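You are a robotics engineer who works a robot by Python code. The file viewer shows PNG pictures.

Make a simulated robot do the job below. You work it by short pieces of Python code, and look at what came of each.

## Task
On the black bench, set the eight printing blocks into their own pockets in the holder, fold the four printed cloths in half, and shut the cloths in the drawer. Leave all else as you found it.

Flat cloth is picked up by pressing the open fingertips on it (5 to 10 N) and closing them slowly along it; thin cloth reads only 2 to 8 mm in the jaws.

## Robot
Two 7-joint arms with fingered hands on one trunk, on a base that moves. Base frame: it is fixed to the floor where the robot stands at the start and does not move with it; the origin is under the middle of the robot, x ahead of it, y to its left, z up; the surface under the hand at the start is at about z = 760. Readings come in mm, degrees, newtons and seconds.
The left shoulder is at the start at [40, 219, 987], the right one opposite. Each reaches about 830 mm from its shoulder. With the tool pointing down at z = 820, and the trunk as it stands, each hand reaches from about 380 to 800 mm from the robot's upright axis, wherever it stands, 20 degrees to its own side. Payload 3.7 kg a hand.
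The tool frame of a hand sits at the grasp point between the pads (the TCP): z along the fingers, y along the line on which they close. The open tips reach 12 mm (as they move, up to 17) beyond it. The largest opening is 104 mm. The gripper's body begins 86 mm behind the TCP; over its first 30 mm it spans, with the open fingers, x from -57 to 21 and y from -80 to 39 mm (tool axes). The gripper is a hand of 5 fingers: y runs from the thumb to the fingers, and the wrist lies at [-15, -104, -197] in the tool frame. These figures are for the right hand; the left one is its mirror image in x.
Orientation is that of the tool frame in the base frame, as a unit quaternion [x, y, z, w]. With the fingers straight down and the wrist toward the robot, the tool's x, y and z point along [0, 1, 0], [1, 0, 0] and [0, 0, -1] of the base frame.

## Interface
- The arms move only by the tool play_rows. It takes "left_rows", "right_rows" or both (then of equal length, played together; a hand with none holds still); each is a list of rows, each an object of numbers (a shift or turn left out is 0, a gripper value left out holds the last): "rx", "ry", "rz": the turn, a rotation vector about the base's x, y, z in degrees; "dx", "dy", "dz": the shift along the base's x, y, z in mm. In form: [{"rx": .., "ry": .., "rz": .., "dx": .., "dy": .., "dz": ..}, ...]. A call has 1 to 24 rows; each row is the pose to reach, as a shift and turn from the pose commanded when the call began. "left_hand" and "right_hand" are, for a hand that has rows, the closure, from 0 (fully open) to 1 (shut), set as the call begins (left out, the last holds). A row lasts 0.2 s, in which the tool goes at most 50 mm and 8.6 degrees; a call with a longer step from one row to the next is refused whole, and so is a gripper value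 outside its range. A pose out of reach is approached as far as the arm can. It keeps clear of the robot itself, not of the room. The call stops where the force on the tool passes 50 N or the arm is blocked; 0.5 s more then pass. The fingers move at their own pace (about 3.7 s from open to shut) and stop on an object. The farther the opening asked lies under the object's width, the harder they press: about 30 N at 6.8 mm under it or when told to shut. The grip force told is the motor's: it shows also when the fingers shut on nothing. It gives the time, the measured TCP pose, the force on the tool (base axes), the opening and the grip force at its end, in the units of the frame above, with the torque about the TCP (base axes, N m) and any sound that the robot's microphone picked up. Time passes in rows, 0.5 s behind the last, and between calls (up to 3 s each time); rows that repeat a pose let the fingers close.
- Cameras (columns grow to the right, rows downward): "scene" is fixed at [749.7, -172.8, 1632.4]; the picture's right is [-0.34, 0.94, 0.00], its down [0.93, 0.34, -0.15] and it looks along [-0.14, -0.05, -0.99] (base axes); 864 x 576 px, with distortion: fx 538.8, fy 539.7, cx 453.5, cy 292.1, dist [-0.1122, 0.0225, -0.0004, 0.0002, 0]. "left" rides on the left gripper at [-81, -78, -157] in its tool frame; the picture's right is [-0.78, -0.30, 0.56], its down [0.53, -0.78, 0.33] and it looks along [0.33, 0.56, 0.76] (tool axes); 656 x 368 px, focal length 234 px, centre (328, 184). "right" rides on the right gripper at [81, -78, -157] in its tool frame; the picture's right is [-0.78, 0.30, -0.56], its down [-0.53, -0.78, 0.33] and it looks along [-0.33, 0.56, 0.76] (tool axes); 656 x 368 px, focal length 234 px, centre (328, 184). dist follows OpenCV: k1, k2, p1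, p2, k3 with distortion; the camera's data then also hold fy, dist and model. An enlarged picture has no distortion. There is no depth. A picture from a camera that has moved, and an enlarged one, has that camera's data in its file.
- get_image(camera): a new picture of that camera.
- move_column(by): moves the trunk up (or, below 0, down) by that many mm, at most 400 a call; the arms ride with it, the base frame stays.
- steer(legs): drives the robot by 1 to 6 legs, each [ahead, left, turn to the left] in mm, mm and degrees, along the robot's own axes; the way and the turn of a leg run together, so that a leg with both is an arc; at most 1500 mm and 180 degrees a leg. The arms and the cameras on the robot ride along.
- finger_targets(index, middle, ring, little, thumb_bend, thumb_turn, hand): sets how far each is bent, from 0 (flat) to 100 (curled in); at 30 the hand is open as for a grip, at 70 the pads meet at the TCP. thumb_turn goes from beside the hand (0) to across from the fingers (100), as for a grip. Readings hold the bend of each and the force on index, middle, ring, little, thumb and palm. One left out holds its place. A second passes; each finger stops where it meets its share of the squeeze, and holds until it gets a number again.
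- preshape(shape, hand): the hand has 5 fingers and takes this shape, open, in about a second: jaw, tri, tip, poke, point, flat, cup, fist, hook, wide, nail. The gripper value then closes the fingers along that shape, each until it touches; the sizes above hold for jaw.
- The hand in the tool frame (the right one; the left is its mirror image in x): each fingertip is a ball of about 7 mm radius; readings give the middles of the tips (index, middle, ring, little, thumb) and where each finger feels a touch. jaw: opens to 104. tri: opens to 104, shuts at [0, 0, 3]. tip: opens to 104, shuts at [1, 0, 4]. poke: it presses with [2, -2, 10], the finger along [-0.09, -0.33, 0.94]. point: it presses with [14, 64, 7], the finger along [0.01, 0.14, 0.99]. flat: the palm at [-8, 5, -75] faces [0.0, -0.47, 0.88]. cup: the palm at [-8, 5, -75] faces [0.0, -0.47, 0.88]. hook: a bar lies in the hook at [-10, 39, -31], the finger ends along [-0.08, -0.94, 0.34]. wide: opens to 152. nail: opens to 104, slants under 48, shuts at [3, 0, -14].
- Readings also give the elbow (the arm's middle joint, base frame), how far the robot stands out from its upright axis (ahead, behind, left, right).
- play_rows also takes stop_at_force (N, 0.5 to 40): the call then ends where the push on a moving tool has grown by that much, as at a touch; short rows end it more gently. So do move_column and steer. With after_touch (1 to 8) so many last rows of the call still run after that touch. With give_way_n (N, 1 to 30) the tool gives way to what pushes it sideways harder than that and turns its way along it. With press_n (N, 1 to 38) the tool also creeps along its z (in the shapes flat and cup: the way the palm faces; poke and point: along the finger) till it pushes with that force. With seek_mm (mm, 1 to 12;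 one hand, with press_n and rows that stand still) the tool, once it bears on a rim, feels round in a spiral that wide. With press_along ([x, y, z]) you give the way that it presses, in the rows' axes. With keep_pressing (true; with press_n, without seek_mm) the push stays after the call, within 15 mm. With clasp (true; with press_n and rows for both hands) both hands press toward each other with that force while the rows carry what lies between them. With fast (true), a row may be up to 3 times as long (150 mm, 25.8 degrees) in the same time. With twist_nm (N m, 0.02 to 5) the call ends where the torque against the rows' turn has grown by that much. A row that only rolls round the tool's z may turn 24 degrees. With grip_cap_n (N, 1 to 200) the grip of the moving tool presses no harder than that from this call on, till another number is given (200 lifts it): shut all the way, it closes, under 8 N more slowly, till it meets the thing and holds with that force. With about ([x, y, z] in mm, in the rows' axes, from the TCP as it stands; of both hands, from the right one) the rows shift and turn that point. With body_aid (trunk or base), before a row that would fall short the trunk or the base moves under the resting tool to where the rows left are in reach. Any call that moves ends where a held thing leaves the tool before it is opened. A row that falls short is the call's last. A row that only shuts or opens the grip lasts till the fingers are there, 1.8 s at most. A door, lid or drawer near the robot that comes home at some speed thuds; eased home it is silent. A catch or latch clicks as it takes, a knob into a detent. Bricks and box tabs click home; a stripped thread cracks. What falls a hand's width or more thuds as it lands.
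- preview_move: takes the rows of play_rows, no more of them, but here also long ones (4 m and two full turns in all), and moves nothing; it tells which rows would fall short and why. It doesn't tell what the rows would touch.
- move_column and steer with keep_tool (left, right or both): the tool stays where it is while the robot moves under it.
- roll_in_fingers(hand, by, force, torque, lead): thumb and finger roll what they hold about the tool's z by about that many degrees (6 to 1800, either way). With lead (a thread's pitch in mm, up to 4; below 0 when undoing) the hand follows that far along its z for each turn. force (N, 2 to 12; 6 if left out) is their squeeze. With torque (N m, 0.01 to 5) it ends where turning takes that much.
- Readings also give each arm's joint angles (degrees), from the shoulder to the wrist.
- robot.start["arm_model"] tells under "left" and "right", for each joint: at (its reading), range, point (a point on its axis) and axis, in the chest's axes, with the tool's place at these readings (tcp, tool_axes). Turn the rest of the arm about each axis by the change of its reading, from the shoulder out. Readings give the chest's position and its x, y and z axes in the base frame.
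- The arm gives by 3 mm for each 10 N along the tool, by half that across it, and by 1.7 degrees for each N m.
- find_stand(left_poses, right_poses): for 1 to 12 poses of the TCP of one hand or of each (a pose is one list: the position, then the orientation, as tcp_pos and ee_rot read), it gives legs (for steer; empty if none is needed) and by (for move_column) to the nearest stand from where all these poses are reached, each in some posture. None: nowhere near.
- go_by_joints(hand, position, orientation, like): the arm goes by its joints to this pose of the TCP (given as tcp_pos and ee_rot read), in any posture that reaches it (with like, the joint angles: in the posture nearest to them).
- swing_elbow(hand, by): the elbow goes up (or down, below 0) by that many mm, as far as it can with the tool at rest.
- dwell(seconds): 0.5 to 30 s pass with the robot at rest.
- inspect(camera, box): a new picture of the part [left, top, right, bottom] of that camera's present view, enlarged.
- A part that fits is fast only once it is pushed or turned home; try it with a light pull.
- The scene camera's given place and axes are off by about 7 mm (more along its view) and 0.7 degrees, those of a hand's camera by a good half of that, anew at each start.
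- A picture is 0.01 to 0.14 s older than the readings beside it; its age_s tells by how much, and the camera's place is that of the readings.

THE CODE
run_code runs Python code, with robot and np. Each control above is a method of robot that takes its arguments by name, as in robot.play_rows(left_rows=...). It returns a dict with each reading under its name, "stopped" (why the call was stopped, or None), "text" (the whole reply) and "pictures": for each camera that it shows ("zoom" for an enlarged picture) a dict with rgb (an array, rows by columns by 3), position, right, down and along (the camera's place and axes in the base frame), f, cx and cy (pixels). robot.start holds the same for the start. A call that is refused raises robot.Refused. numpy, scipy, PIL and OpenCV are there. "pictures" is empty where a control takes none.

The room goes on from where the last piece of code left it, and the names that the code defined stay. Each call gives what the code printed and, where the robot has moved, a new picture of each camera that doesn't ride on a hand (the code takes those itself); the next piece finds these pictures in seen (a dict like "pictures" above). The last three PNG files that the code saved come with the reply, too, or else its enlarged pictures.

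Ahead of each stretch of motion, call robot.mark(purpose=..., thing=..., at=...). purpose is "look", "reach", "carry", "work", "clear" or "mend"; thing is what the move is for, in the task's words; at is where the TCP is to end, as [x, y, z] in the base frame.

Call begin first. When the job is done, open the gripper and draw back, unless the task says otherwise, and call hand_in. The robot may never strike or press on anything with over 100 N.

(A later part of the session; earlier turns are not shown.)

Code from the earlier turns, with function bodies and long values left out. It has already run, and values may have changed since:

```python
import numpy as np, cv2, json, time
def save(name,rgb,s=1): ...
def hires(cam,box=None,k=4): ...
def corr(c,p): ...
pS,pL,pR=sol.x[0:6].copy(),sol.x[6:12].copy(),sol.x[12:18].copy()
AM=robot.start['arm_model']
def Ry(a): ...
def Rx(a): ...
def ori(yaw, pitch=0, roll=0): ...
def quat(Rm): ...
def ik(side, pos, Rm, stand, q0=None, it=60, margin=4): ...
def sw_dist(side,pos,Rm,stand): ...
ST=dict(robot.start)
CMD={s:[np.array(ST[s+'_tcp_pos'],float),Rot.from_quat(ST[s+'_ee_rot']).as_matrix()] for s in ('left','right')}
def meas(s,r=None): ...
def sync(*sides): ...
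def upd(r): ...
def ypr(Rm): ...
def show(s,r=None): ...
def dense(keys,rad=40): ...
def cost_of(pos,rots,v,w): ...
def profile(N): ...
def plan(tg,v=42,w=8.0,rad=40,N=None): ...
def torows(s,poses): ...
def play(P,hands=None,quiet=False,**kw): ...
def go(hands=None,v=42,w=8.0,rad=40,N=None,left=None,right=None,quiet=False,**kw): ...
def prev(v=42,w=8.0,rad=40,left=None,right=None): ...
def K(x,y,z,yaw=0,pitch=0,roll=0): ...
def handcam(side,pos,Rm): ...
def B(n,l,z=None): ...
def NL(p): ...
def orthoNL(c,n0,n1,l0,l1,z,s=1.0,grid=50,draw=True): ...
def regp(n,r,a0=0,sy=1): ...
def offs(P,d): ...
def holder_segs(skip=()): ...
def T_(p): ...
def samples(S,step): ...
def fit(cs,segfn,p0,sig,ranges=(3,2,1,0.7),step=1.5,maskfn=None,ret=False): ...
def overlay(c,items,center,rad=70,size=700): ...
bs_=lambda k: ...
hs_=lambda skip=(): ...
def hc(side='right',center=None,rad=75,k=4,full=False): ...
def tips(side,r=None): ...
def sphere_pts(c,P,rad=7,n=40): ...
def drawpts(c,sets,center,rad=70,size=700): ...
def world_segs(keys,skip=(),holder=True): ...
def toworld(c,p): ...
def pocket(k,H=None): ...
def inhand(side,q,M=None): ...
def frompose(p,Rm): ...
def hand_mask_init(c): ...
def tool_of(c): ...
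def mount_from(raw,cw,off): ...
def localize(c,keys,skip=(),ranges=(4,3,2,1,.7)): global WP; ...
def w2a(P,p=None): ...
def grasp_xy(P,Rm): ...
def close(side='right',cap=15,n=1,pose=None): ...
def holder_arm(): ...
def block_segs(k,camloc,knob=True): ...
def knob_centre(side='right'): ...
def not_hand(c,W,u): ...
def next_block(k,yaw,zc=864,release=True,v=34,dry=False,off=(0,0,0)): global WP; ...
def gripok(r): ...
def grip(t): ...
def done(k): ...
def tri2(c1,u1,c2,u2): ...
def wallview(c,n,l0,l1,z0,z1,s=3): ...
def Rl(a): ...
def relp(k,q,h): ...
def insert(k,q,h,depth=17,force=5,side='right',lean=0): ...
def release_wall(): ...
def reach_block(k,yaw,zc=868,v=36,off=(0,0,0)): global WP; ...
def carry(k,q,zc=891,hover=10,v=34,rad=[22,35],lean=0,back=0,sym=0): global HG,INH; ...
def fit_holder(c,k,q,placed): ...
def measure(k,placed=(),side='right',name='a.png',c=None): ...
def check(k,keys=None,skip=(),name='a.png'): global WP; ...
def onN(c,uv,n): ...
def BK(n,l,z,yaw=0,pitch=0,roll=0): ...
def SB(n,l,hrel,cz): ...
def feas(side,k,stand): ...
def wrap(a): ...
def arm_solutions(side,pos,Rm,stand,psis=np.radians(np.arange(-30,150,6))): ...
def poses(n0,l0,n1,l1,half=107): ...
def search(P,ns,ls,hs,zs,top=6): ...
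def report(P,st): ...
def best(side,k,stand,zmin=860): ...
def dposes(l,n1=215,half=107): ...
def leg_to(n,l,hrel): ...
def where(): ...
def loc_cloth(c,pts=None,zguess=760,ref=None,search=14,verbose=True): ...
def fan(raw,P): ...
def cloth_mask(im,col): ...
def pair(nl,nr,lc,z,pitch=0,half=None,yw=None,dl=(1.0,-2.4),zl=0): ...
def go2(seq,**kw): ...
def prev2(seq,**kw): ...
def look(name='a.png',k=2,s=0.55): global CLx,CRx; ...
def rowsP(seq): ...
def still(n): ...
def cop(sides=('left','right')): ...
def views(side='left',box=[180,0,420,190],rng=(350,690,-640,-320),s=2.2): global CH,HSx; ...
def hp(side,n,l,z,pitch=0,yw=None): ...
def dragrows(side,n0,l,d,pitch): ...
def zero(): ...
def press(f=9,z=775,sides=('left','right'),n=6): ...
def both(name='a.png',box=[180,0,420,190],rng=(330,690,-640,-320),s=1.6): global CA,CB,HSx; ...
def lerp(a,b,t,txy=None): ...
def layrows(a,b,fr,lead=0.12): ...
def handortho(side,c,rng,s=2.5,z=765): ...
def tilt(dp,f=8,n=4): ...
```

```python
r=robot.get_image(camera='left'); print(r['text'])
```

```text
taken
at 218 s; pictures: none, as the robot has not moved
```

```python
p,Rm=CMD['left']
r=play({'left':[(p.copy(),Rl(-0.3)@Rm)]*8},hands={'left':1.0},press_n=8,grip_cap_n=7,quiet=True); where(); cop()
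print(ST['left_fingertips'],ST['right_fingertips'],ST['clock'])
both('a.png',box=[280,30,540,270],rng=(330,690,-380,-60))
```

```text
base [ -31. -248.] -4.2 chest z 1100.5 out [600.0, 380.0, 500.0, 390.0]
left nlz [ 524.5 -117.5  774. ] ypr [-7.2  0.2 -0.3] F [-1.3 -0.3  8.4] w 39.5 gf 0.1 ff [0.0, 0.0, 0.0, 0.0, 0.0, 0.0] q [78, 44, -98, 101, -138, 58, -109] el [ 277.  155. 1046.]
right nlz [ 518.8 -325.5  773.9] ypr [ 7.1 -0.2  0.1] F [-3.4  0.1  7.4] w 9.9 gf 6.5 ff [0.1, 0.0, 0.1, 0.0, 0.0, 0.0] q [74, 24, -91, 90, 41, -64, 66] el [ 269. -603. 1016.]
left F [-1.3  0.4  8.1] T [-0.04 -0.03 -0.04] centre of pressure n,l [ 5. -4.]
right F [-2.9  1.   7.3] T [ 0.02  0.13 -0.02] centre of pressure n,l [-17.  -3.]
[[0.1, 26.0, 3.5], [8.0, -4.3, -47.5], [25.4, -6.9, -54.9], [36.3, -8.6, -62.5], [0.2, -28.7, 2.7]] [[1.9, 3.8, 1.5], [-7.7, -3.6, -58.4], [-24.9, -4.7, -65.0], [-37.1, -6.0, -70.1], [0.0, -11.0, 2.2]] 220.3
at 220 s; pictures: scene, a.png
```

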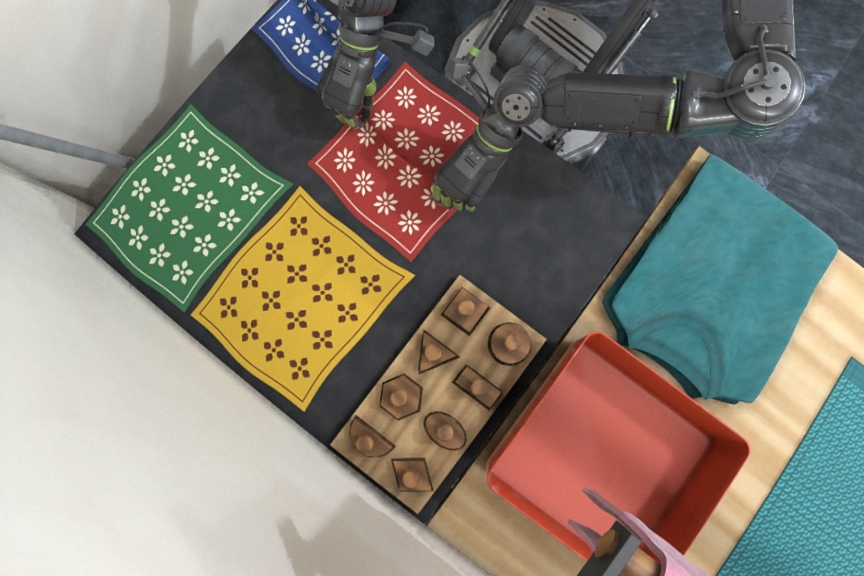

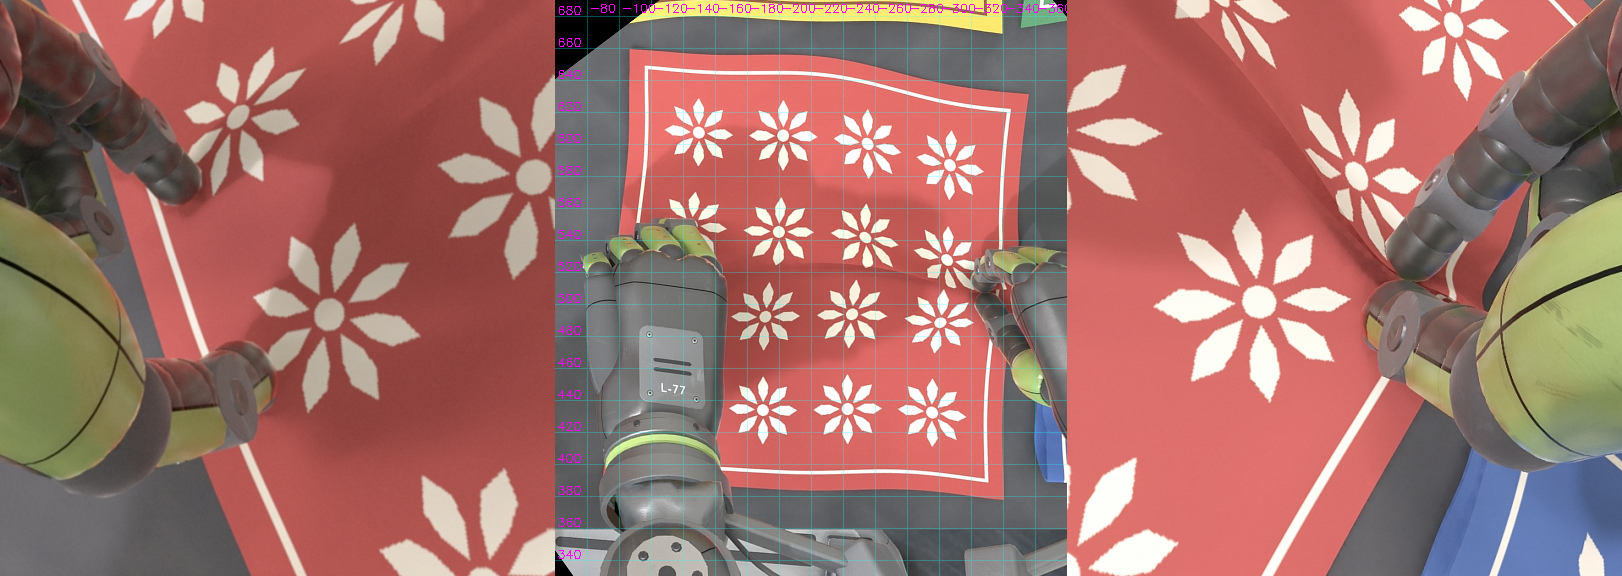

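```python
p,Rm=CMD['left']
r=play({'left':[(p.copy(),Rm)]*6},hands={'left':0.97},press_n=8,grip_cap_n=10,quiet=True); where(); cop()
print(ST['left_fingertips'],ST['right_fingertips'],ST['clock'])
both('a.png',box=[280,30,540,270],rng=(330,690,-380,-60))
```

```text
base [ -31. -248.] -4.2 chest z 1100.5 out [600.0, 380.0, 500.0, 390.0]
left nlz [ 524.8 -117.5  774.1] ypr [-7.1  0.4 -0.2] F [ 0.5 -1.5  7.6] w 37.4 gf 0.0 ff [0.0, 0.1, 0.1, 0.0, 0.0, 0.1] q [78, 44, -98, 101, -138, 58, -109] el [ 277.  155. 1046.]
right nlz [ 518.9 -325.6  773.9] ypr [ 7.1 -0.2  0.1] F [-4.2  0.3  7.9] w 9.9 gf 6.7 ff [0.0, 0.0, 0.0, 0.0, 0.0, 0.0] q [74, 24, -91, 90, 41, -64, 66] el [ 269. -603. 1016.]
left F [ 0.  -1.3  7.3] T [ 0.03 -0.05 -0.04] centre of pressure n,l [5. 5.]
right F [-3.6  1.4  7.8] T [ 0.    0.09 -0.02] centre of pressure n,l [-11.  -3.]
[[0.5, 24.7, 3.5], [8.0, -4.3, -47.5], [25.4, -6.9, -54.9], [36.3, -8.6, -62.5], [-0.2, -26.7, 3.8]] [[1.9, 3.8, 1.5], [-7.7, -3.6, -58.4], [-24.9, -4.7, -65.0], [-37.1, -6.0, -70.1], [-0.6, -12.2, 1.6]] 226.6
at 227 s; pictures: scene, a.png
```

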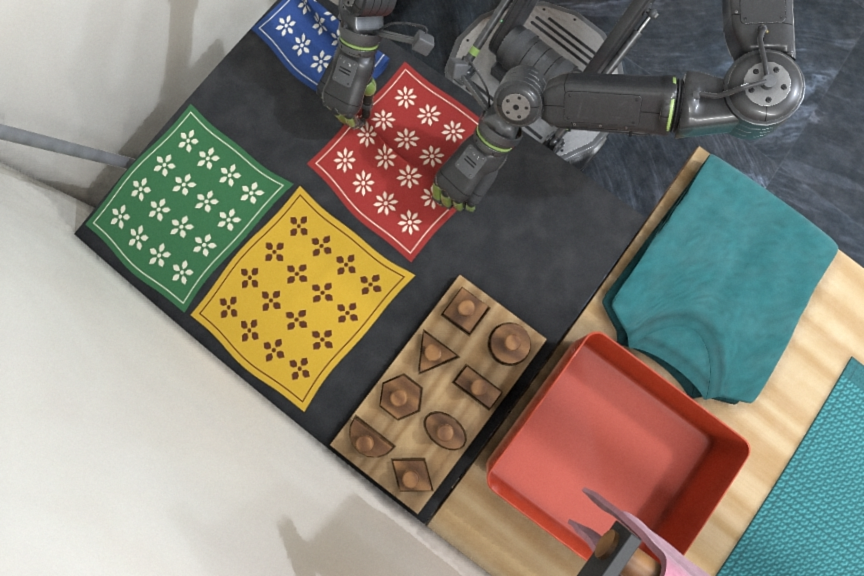

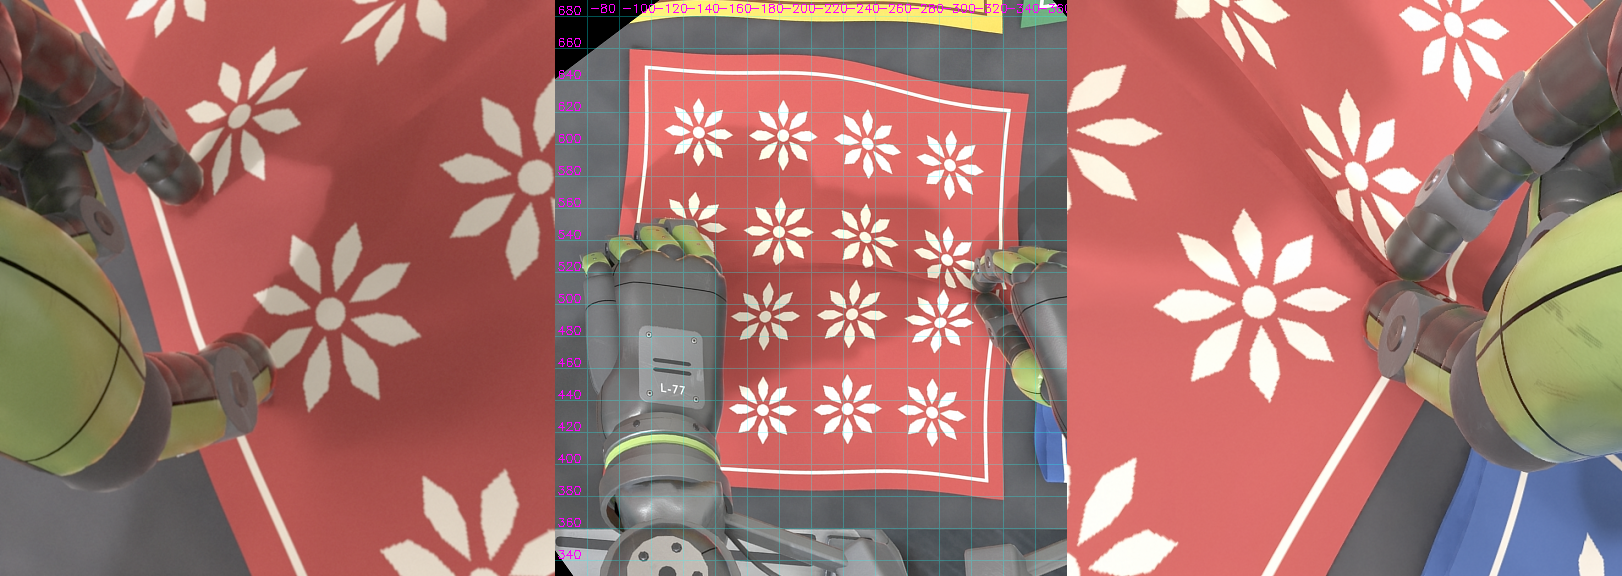

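```python
p,Rm=CMD['left']
r=play({'left':[(p.copy(),Rm)]*6},hands={'left':1.0},press_n=5,grip_cap_n=12,quiet=True); where(); cop()
print(ST['left_fingertips'],ST['right_fingertips'],ST['clock'])
print(r['text'][:400])
both('a.png',box=[280,30,540,270],rng=(330,690,-380,-60))
```

```text
base [ -31. -248.] -4.2 chest z 1100.5 out [600.0, 380.0, 500.0, 390.0]
left nlz [ 524.3 -117.3  774.1] ypr [-7.1  0.1 -0.3] F [ 1.  -0.7  5. ] w 38.4 gf 0.0 ff [0.0, 0.0, 0.0, 0.0, 0.0, 0.0] q [78, 44, -98, 101, -138, 58, -110] el [ 276.  155. 1047.]
right nlz [ 518.9 -325.5  773.9] ypr [ 7.1 -0.2  0.1] F [-4.2  0.3  8.3] w 9.9 gf 6.6 ff [0.1, 0.0, 0.1, 0.1, 0.0, 0.0] q [74, 24, -91, 90, 41, -64, 66] el [ 269. -603. 1016.]
left F [ 0.7 -0.7  4.7] T [ 0.04  0.13 -0.02] centre of pressure n,l [-29.  -0.]
right F [-3.6  1.4  8.2] T [-0.01  0.18 -0.03] centre of pressure n,l [-20.  -7.]
[[0.5, 25.9, 3.3], [8.0, -4.3, -47.5], [25.4, -6.9, -54.9], [36.3, -8.6, -62.5], [-0.2, -26.7, 3.8]] [[1.9, 3.8, 1.5], [-7.7, -3.6, -58.4], [-24.9, -4.7, -65.0], [-37.1, -6.0, -70.1], [-0.6, -12.2, 1.6]] 233.0
clock: 233.0
left_tcp_pos: [465.8, -267.7, 774.1]
left_ee_rot: [0.84, 0.542, -0.002, 0.002]
left_wrist_force: [0.7, -1.0, 5.0]
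left_mean force: [0.76, -1.14, 4.89]
left_wrist_torque: [0.09, 0.15, 0.0]
left_grip_width: 38.4
left_gripper_force: 0.0
left_shape: tip
left_bend: [55.0, 93.0, 95.0, 96.0, 56.0, 100.0]
left_finger forces: [0.0, 0.0, 0.0, 0.0, 0.0, 0.0]
left_fingertips: [[0.5, 25.9, 3.3], [
at 233 s; pictures: scene, a.png
```

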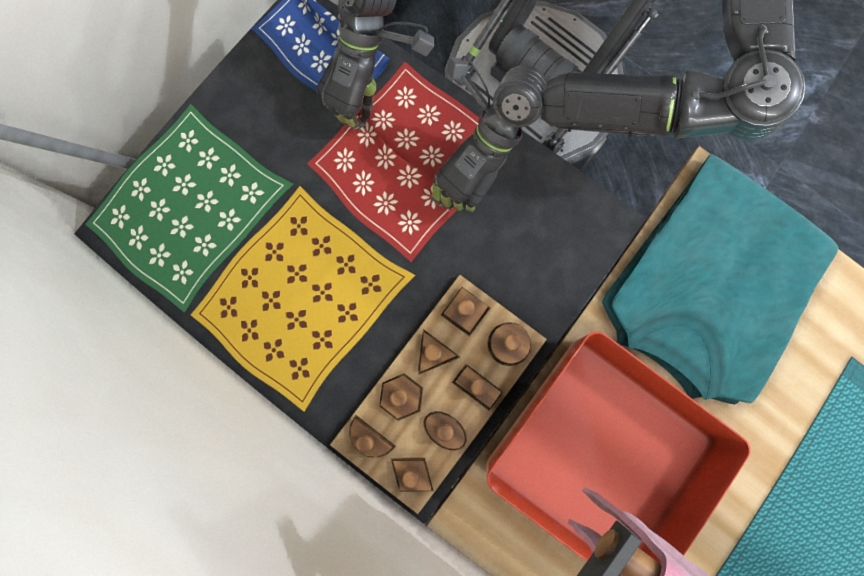

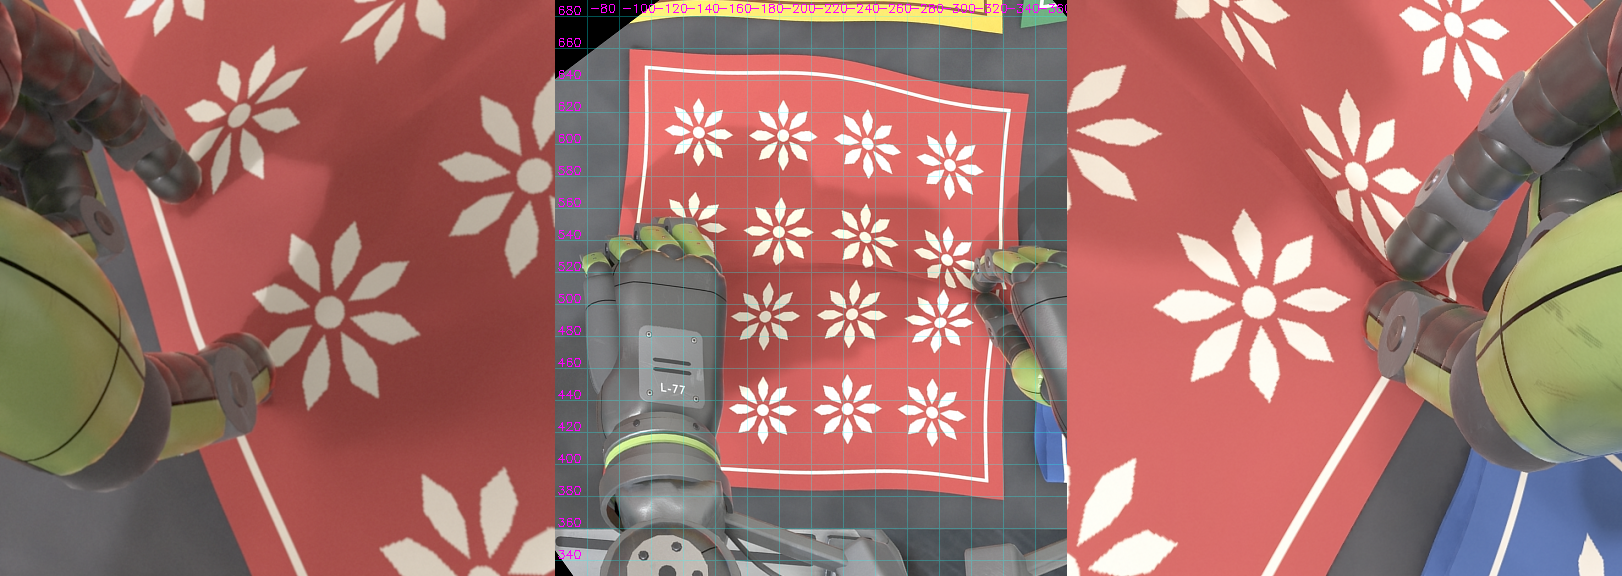

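```python
r=upd(robot.finger_targets(hand='left',index=59,thumb_bend=59)); where(); cop(('left',))
print(ST['left_fingertips'],ST['left_bend'],ST['clock'])
print(r['text'][:700])
```

```text
base [ -31. -248.] -4.2 chest z 1100.5 out [600.0, 380.0, 500.0, 390.0]
left nlz [ 525.2 -115.7  774.5] ypr [-6.8  0.1 -0.2] F [-0.1  1.6  6. ] w 32.9 gf 0.0 ff [0.1, 0.1, 0.0, 0.0, 0.0, 0.0] q [78, 44, -97, 101, -138, 59, -110] el [ 276.  155. 1047.]
right nlz [ 518.9 -325.5  773.9] ypr [ 7.1 -0.2  0.1] F [-4.1 -0.1  7.8] w 9.9 gf 6.7 ff [0.0, 0.0, 0.0, 0.0, 0.0, 0.0] q [74, 24, -91, 90, 41, -64, 66] el [ 269. -603. 1016.]
left F [0.4 1.8 5.7] T [-0.02  0.05  0.04] centre of pressure n,l [-8. -6.]
[[-5.2, 22.8, 4.5], [8.0, -4.3, -47.5], [25.4, -6.9, -54.9], [36.3, -8.6, -62.5], [-0.7, -24.0, 2.5]] [58.0, 93.0, 95.0, 96.0, 58.0, 100.0] 234.0
clock: 234.0
left_tcp_pos: [467.1, -266.5, 774.5]
left_ee_rot: [0.839, 0.544, -0.001, 0.002]
left_wrist_force: [0.4, 1.5, 6.0]
left_mean force: [0.66, 0.62, 5.58]
left_wrist_torque: [0.06, 0.08, 0.06]
left_grip_width: 32.9
left_gripper_force: 0.0
left_shape: fingers
left_bend: [58.0, 93.0, 95.0, 96.0, 58.0, 100.0]
left_finger forces: [0.1, 0.1, 0.0, 0.0, 0.0, 0.0]
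left_fingertips: [[-5.2, 22.8, 4.5], [8.0, -4.3, -47.5], [25.4, -6.9, -54.9], [36.3, -8.6, -62.5], [-0.7, -24.0, 2.5]]
left_joint angles: [77.6, 44.4, -97.4, 100.9, -137.9, 58.6, -109.5]
left_elbow: [310.0, 66.0, 1046.9]
right_tcp_pos: [398.8, -464.9, 773.9]
right_ee_rot: [0.767, 0.641, 0.0, -0.002]
right_wrist_force: [-4.0, 1.1, 7
at 234 s; pictures: scene
```

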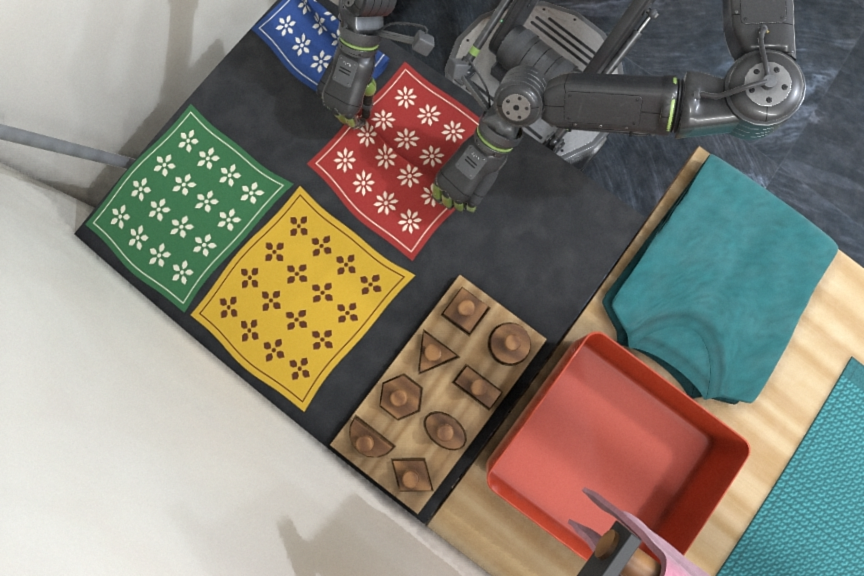

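```python
sync('left'); p,Rm=CMD['left']
r=play({'left':[(p.copy(),Rm)]*6},hands={'left':1.0},press_n=8,grip_cap_n=7,quiet=True); where(); cop()
print(ST['left_fingertips'],ST['left_shape'],ST['left_bend'],ST['clock'])
both('a.png',box=[280,30,540,270],rng=(330,690,-380,-60))
```

```text
base [ -31. -248.] -4.2 chest z 1100.5 out [600.0, 380.0, 500.0, 390.0]
left nlz [ 524.  -117.1  772. ] ypr [-7.1  0.1 -0.3] F [-0.3 -0.8  4.5] w 17.7 gf 6.9 ff [0.0, 0.0, 0.0, 0.0, 0.4, 0.0] q [77, 44, -98, 101, -138, 58, -109] el [ 276.  155. 1046.]
right nlz [ 518.9 -325.5  773.9] ypr [ 7.1 -0.2  0.1] F [-4.5 -0.   8.5] w 9.9 gf 6.8 ff [0.0, 0.1, 0.0, 0.1, 0.1, 0.1] q [74, 24, -91, 90, 41, -64, 66] el [ 269. -603. 1016.]
left F [-0.5 -0.4  4.2] T [-0.02  0.    0.  ] centre of pressure n,l [ 0. -4.]
right F [-4.   1.2  8.4] T [ 0.01  0.13 -0.02] centre of pressure n,l [-15.  -4.]
[[-2.0, 6.0, 0.6], [8.6, -2.8, -52.8], [24.3, -7.1, -60.8], [36.1, -8.3, -65.8], [-0.5, -10.7, 1.0]] tip [71.0, 97.0, 99.0, 100.0, 63.0, 100.0] 235.7
at 236 s; pictures: scene, a.png
```

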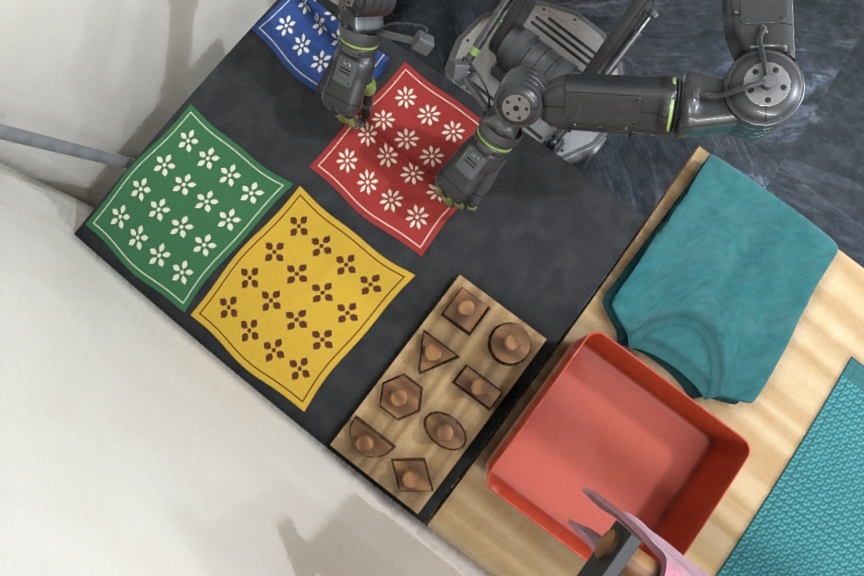

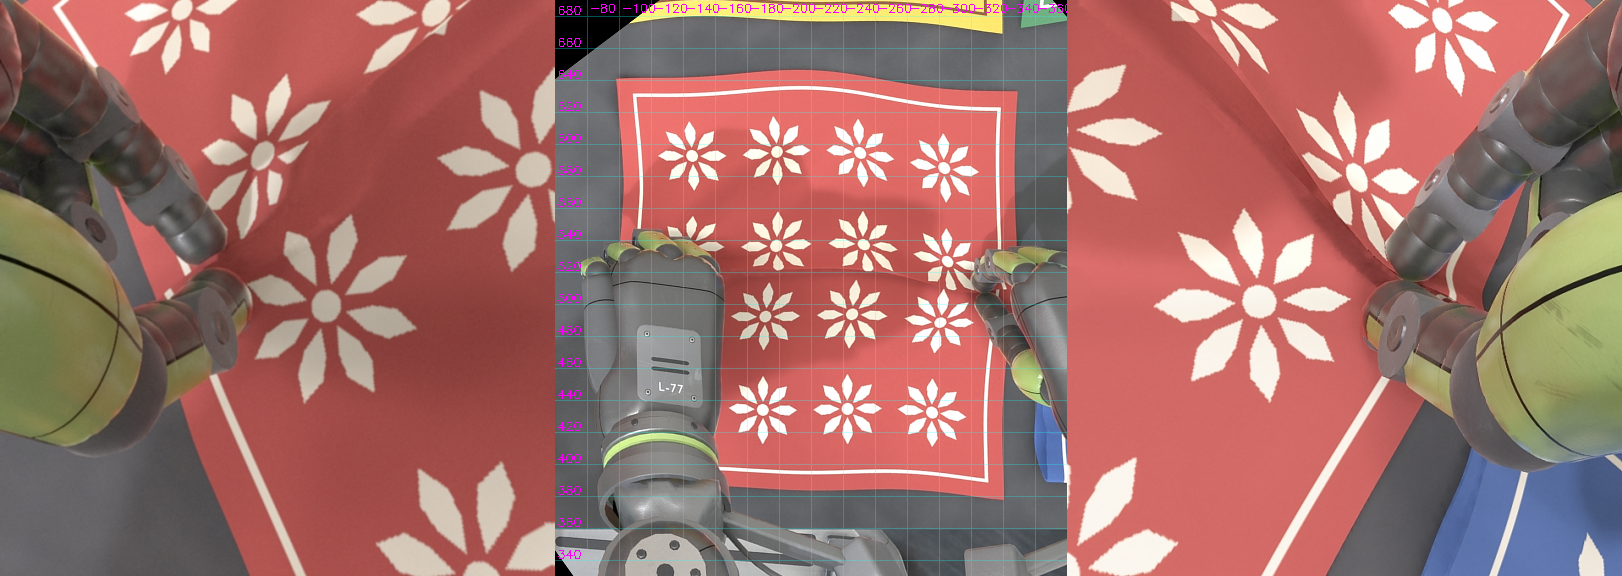

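```python
sync()
a={s:tuple(CMD[s]) for s in CMD}
robot.mark(purpose='work',thing='red printed cloth',at=[float(a['right'][0][0]),float(a['right'][0][1]),800.0])
P={s:[(a[s][0]+np.array([0,0,dz]),a[s][1]) for dz in (0,0,1,2.5,5,9,14,20,26)] for s in a}
r=play(P,hands={'left':1.0,'right':1.0},grip_cap_n=12,quiet=True); where()
print(ST['left_fingertips'],ST['right_fingertips'],ST['clock'])
both('a.png',box=[280,30,540,270],rng=(330,690,-380,-60))
```

```text
base [ -31. -248.] -4.2 chest z 1100.3 out [600.0, 380.0, 500.0, 400.0]
left nlz [ 524.5 -116.2  795.4] ypr [-7.1 -0.1 -0.2] F [ 0.3 -0.  -0.1] w 4.4 gf 11.6 ff [0.1, 0.1, 0.0, 0.1, 0.1, 0.0] q [80, 45, -96, 103, -135, 61, -111] el [ 275.  159. 1057.]
right nlz [ 520.  -326.3  795.9] ypr [ 7.  -0.2 -0. ] F [-0.3 -0.1 -0.1] w 3.4 gf 11.7 ff [0.0, 0.1, 0.0, 0.0, 0.0, 0.1] q [75, 25, -90, 92, 43, -66, 66] el [ 271. -607. 1026.]
[[-2.1, 2.5, 2.6], [8.4, -2.0, -59.2], [25.6, -4.5, -65.3], [37.2, -5.4, -69.9], [-0.9, -10.3, 2.1]] [[2.1, 4.3, 3.4], [-7.7, -3.6, -58.4], [-24.9, -4.7, -65.0], [-37.1, -6.0, -70.1], [-0.6, -8.7, 2.1]] 238.0
at 238 s; pictures: scene, a.png
```

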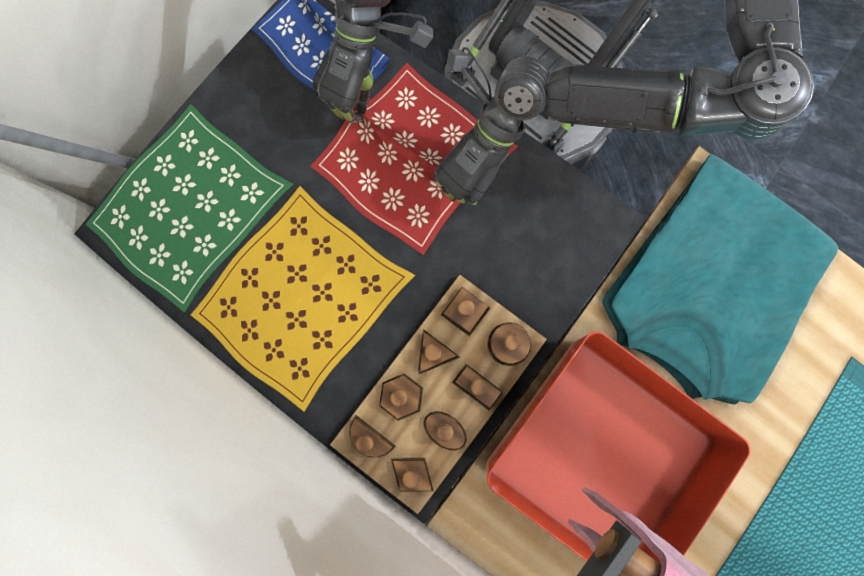

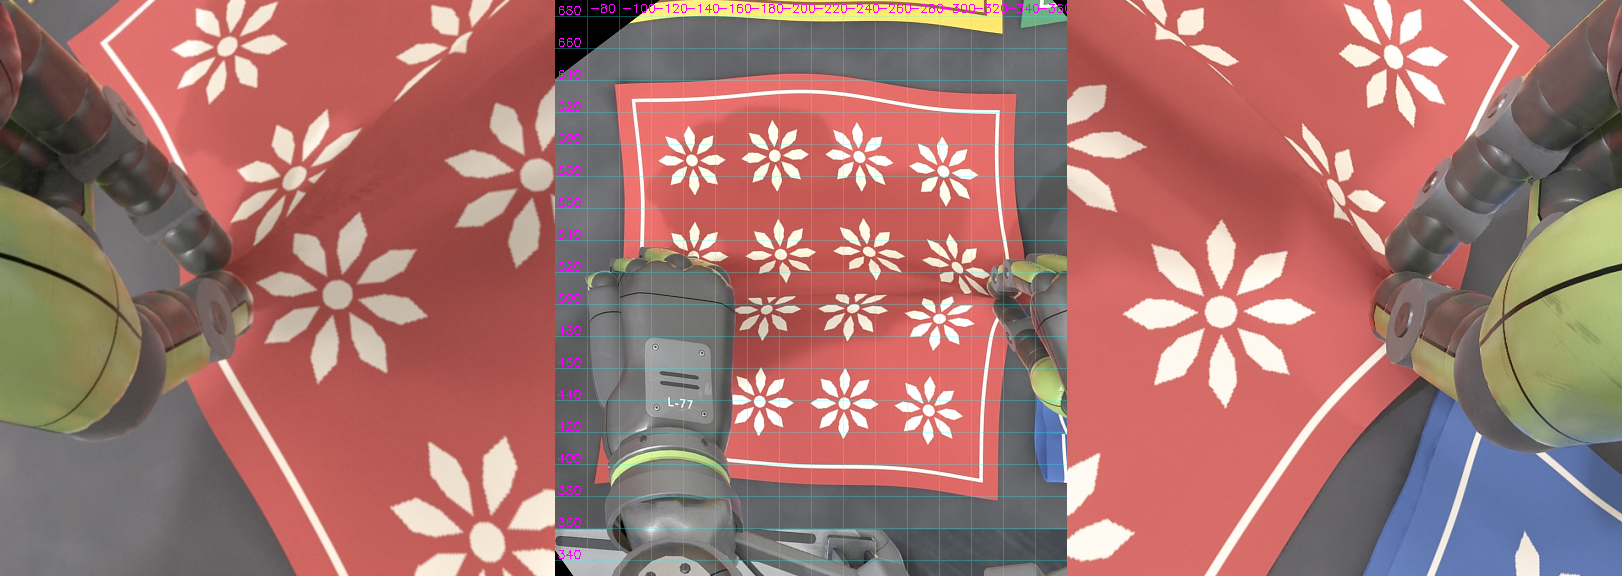

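```python
sync()
a={s:tuple(CMD[s]) for s in CMD}
top={'left':hp('left',552,-116.5,912,1),'right':hp('right',550,-326.3,912,1)}
end={'left':hp('left',398,-116.5,778,8),'right':hp('right',396,-326.3,778,8)}
prev(left=[top['left'],end['left']],right=[top['right'],end['right']])
fr=profile(9); print(np.round(fr,2))
```

```text
9 rows: every row is in reach
left fingertips at the last pose, as now bent (base frame): [[348.0, -232.0, 775.0], [339.0, -219.0, 836.0], [344.0, -202.0, 842.0], [347.0, -191.0, 847.0], [335.0, -226.0, 774.0]]
right fingertips at the last pose, as now bent (base frame): [[286.0, -428.0, 775.0], [269.0, -434.0, 835.0], [263.0, -450.0, 841.0], [259.0, -462.0, 846.0], [273.0, -429.0, 774.0]]
[0.07 0.19 0.32 0.45 0.58 0.72 0.85 0.95 1.  ]
at 238 s; pictures: scene
```

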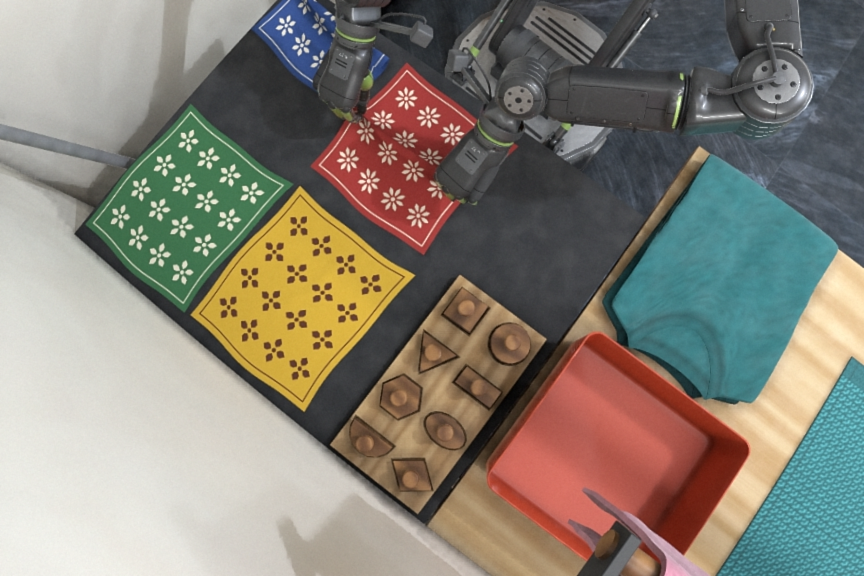

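```python
robot.mark(purpose='work',thing='red printed cloth',at=[float(x) for x in top['right'][0]])
P={s:[lerp(a[s],top[s],t,t**1.5) for t in profile(9)] for s in a}
r=play(P,quiet=True); where()
look('a.png')
c=corr(hires('scene',[280,30,540,270],3),pS); save('b.png',(orthoNL(c,330,690,-380,-60,765,2,20)/255.)**0.8*255)
```

```text
base [ -31. -248.] -4.2 chest z 1100.0 out [630.0, 380.0, 490.0, 390.0]
left nlz [ 551.5 -116.3  911.4] ypr [-7.1  0.5  0.4] F [ 0.3 -0.5  0. ] w 3.8 gf 12.1 ff [0.0, 0.1, 0.0, 0.0, 0.0, 0.1] q [92, 44, -91, 100, -121, 69, -121] el [ 283.  154. 1107.]
right nlz [ 549.9 -326.2  912.2] ypr [7.  0.8 0.1] F [-0.4  0.4 -0.2] w 3.2 gf 12.4 ff [0.0, 0.1, 0.0, 0.1, 0.0, 0.0] q [86, 23, -83, 89, 55, -73, 57] el [ 283. -600. 1084.]
at 241 s; pictures: scene, a.png, b.png
```

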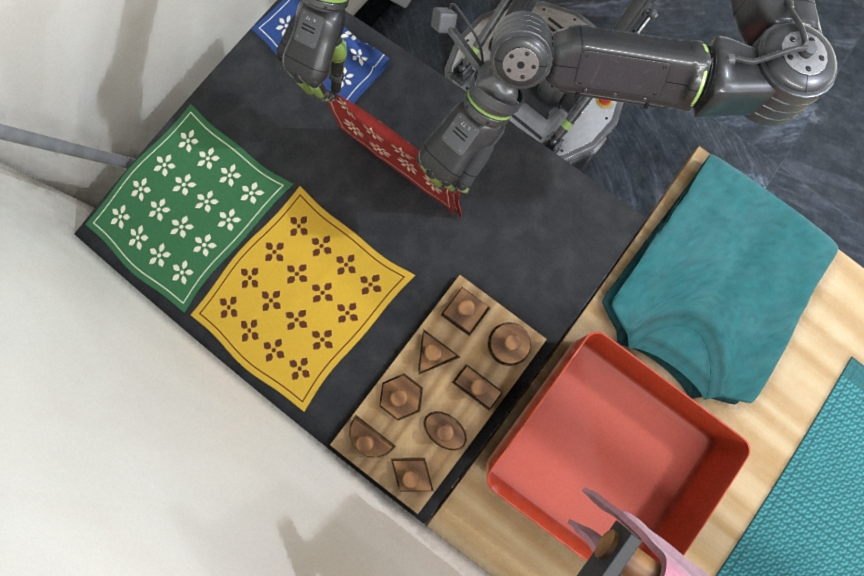

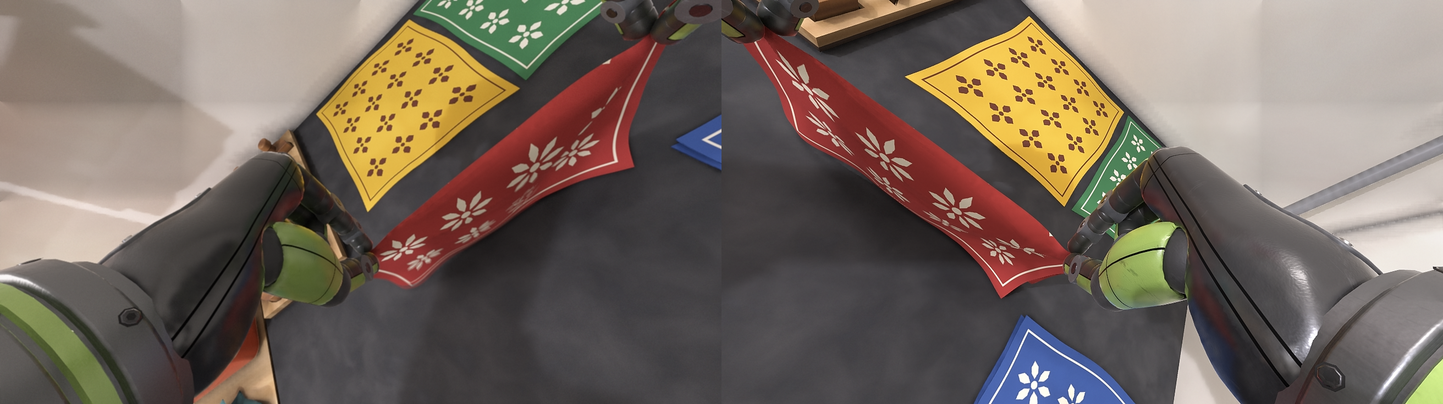

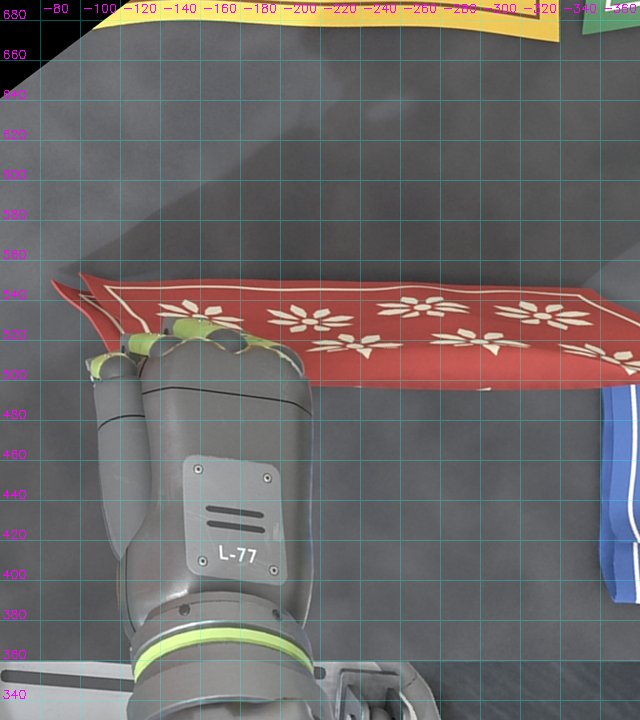

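```python
sync(); a={s:tuple(CMD[s]) for s in CMD}
end={'left':hp('left',400,-115.0,778,8),'right':hp('right',398,-324.8,778,8)}
robot.mark(purpose='work',thing='red printed cloth',at=[float(x) for x in end['right'][0]])
fr=profile(13)
P={s:layrows(a[s],end[s],fr) for s in a}
print([np.r_[NL(p[0]),p[0][2]].round().tolist() for p in P['left']])
r=play(P,quiet=True); where()
look('a.png')
c=corr(hires('scene',[280,0,560,250],3),pS); save('b.png',(orthoNL(c,330,690,-400,-60,763,2,20)/255.)**0.8*255)
```

```text
[[545.0, -116.0, 911.0], [533.0, -116.0, 909.0], [520.0, -116.0, 896.0], [507.0, -116.0, 883.0], [494.0, -116.0, 870.0], [481.0, -116.0, 858.0], [468.0, -116.0, 845.0], [454.0, -115.0, 832.0], [441.0, -115.0, 819.0], [428.0, -115.0, 806.0], [415.0, -115.0, 793.0], [405.0, -115.0, 783.0], [400.0, -115.0, 778.0]]
base [ -31. -248.] -4.2 chest z 1101.0 out [460.0, 380.0, 530.0, 440.0]
left nlz [ 400.1 -114.8  777.7] ypr [-7.   7.9  0.9] F [ 0.2 -0.4  0.2] w 3.8 gf 12.0 ff [0.0, 0.0, 0.1, 0.1, 0.0, 0.0] q [71, 54, -103, 132, -164, 75, -89] el [ 236.  195. 1033.]
right nlz [ 397.7 -325.   777.4] ypr [ 7.   7.9 -1.1] F [ 0.  -0.1  0. ] w 3.2 gf 11.7 ff [0.0, 0.0, 0.0, 0.0, 0.0, 0.0] q [68, 32, -97, 122, 19, -80, 87] el [ 240. -643.  996.]
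at 244 s; pictures: scene, a.png, b.png
```

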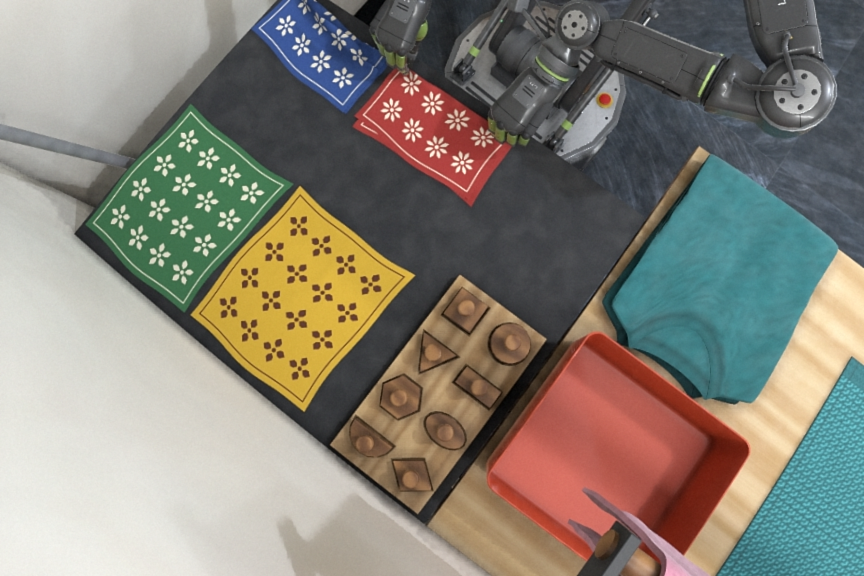

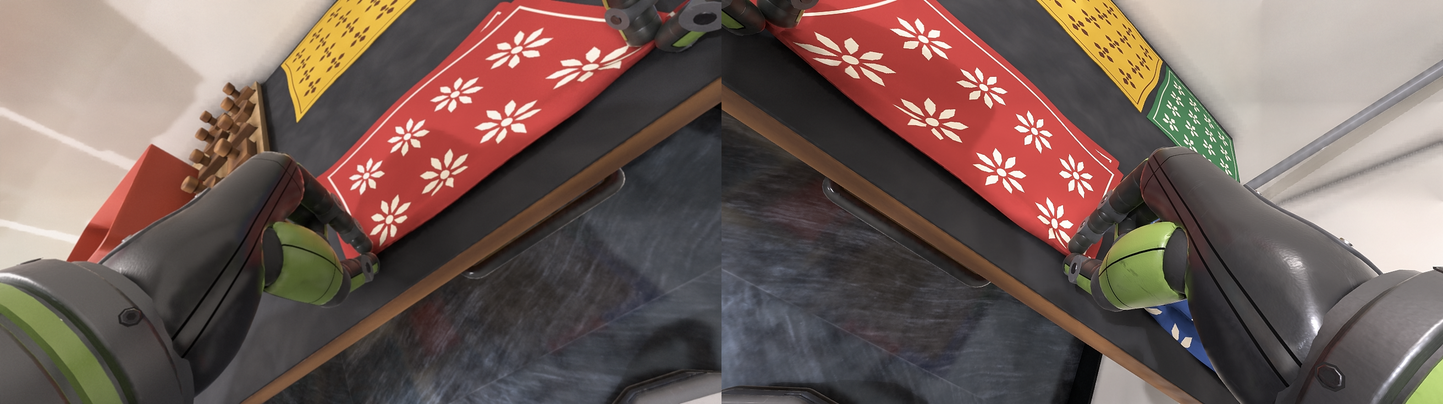

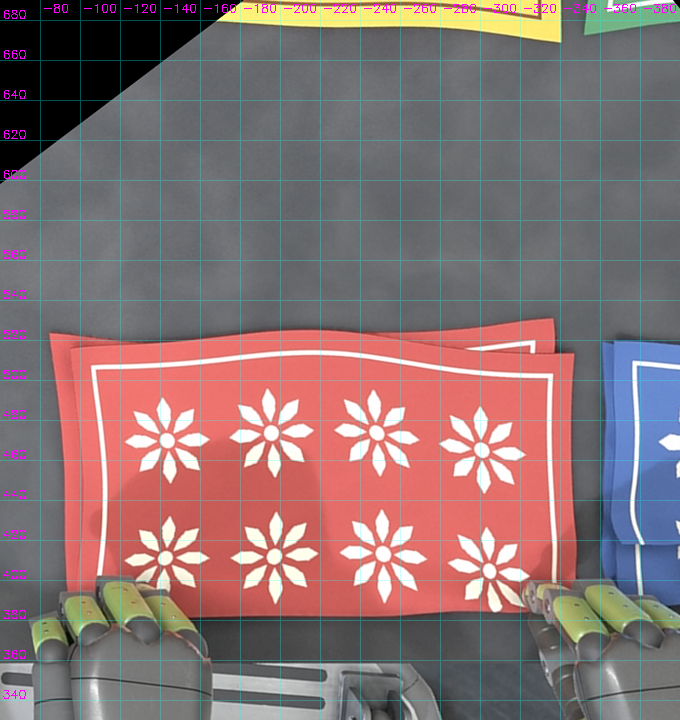

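```python
def poses2(n0,l0,n1,l1,half=105):
    return [(side,hp(side,n,l+sg*half,z,pt)) for side,sg in (('left',1),('right',-1)) for n,l,z,pt in ((n0,l0,773,0),(n1+152,l1,912,1),(n1,l1,778,8))]
PY=poses2(820,-222,570,-222); PG=poses2(820,-486,570,-486)
print(search(PY+PG,[150,170,190,210,230],[-260,-240],[-20,-15,-10,-5,0],[1050,1100,1150],8))
print(search(PY,[130,150,170,190,210],[-260,-240],[-15,-10,-5,0],[1100],4))
print(search(PG,[170,190,210,230],[-260],[-30,-25,-20,-15,-10,-5,0],[1100],4))
```

```text
[(5.3, 150, -260, -5, 1050), (4.5, 170, -260, 0, 1050), (2.8, 190, -240, 0, 1050), (2.7, 170, -240, -5, 1050), (2.7, 150, -240, -10, 1050), (1.9, 150, -260, -10, 1050), (1.8, 190, -260, 0, 1050), (1.8, 170, -260, -5, 1050)]
[(5.4, 130, -240, 0, 1100), (4.0, 130, -260, 0, 1100), (3.7, 150, -240, 0, 1100), (3.4, 130, -240, -5, 1100)]
[(19.2, 230, -260, -20, 1100), (19.2, 190, -260, -10, 1100), (19.1, 210, -260, -15, 1100), (15.8, 230, -260, -15, 1100)]
at 244 s; pictures: none, as the robot has not moved
```

```python
print(AM['left']['range']); print(AM['right']['range'])
report(PY+PG,(150,-260,-5,1100))
report(PY+PG,(150,-260,-5,1050))
print(search(PY+PG,[110,130,150,170],[-260],[-15,-10,-5,0],[950,1000,1025,1050,1075],8))
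```

```text
[[-66.0, 170.0], [-23.0, 147.0], [-147.0, 147.0], [2.0, 144.0], [-164.0, 164.0], [-115.0, 115.0], [-172.0, 172.0]]
[[-66.0, 170.0], [-23.0, 147.0], [-147.0, 147.0], [2.0, 144.0], [-164.0, 164.0], [-115.0, 115.0], [-172.0, 172.0]]
stand (150, -260, -5, 1100)
   l [ 820. -117.] 773.0 m 29 [65, 31, -69, 68, -135, 58, -142] [478, 79, 985]
   l [ 722. -117.] 912.0 m 41 [91, 48, -89, 103, -121, 69, -121] [455, 156, 1103]
   l [ 570. -117.] 778.0 m 0 [88, 53, -123, 134, -164, 72, -77] [435, 178, 1081]
   r [ 820. -327.] 773.0 m 16 [57, -6, -33, 46, 14, -63, 18] [446, -461, 943]
   r [ 722. -327.] 912.0 m 41 [86, 21, -84, 89, 55, -74, 58] [463, -604, 1083]
   r [ 570. -327.] 778.0 m 22 [39, 26, -66, 122, 8, -89, 60] [348, -620, 876]
   l [ 820. -381.] 773.0 m -2 [68, -25, -8, 17, 161, 53, -150] [469, -203, 1008]
   l [ 722. -381.] 912.0 m 26 [92, 3, -92, 74, -123, 76, -107] [525, -75, 1113]
   l [ 570. -381.] 778.0 m 21 [89, -2, -116, 103, -140, 83, -63] [521, -101, 1087]
   r [ 820. -591.] 773.0 m 15 [58, -2, 31, 45, -7, -67, -35] [448, -505, 948]
   r [ 722. -591.] 912.0 m 41 [65, 48, -50, 88, 60, -73, 19] [358, -724, 1016]
   r [ 570. -591.] 778.0 m 23 [1, 43, -3, 121, 37, -67, 12] [174, -697, 866]
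stand (150, -260, -5, 1050)
   l [ 820. -117.] 773.0 m 31 [73, 34, -76, 72, -128, 60, -139] [486, 90, 975]
   l [ 722. -117.] 912.0 m 42 [97, 47, -89, 102, -115, 73, -123] [454, 154, 1080]
   l [ 570. -117.] 778.0 m 6 [50, 57, -69, 138, -157, 85, -107] [379, 196, 933]
   r [ 820. -327.] 773.0 m 19 [61, -4, -37, 51, 19, -70, 20] [457, -475, 912]
   r [ 722. -327.] 912.0 m 41 [95, 21, -87, 88, 63, -74, 58] [463, -603, 1079]
   r [ 570. -327.] 778.0 m 18 [49, 27, -68, 126, 17, -95, 64] [384, -626, 864]
   l [ 820. -381.] 773.0 m 5 [72, -15, -54, 29, -157, 63, -140] [491, -168, 970]
   l [ 722. -381.] 912.0 m 26 [97, 3, -89, 73, -120, 80, -110] [523, -76, 1088]
   l [ 570. -381.] 778.0 m 24 [90, 1, -108, 107, -138, 88, -69] [524, -85, 1046]
   r [ 820. -591.] 773.0 m 18 [61, -3, 30, 50, -8, -74, -33] [456, -501, 911]
   r [ 722. -591.] 912.0 m 40 [78, 50, -61, 87, 67, -74, 21] [363, -732, 1014]
   r [ 570. -591.] 778.0 m 19 [8, 56, -9, 125, 43, -68, 24] [191, -745, 873]
[(5.3, 150, -260, -5, 1050), (4.5, 170, -260, 0, 1050), (3.9, 170, -260, 0, 1025), (3.9, 150, -260, -5, 1025), (2.9, 130, -260, -10, 1000), (2.8, 170, -260, 0, 1000), (2.8, 150, -260, -5, 1000), (2.7, 150, -260, -5, 1075)]
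at 244 s; pictures: none, as the robot has not moved
```

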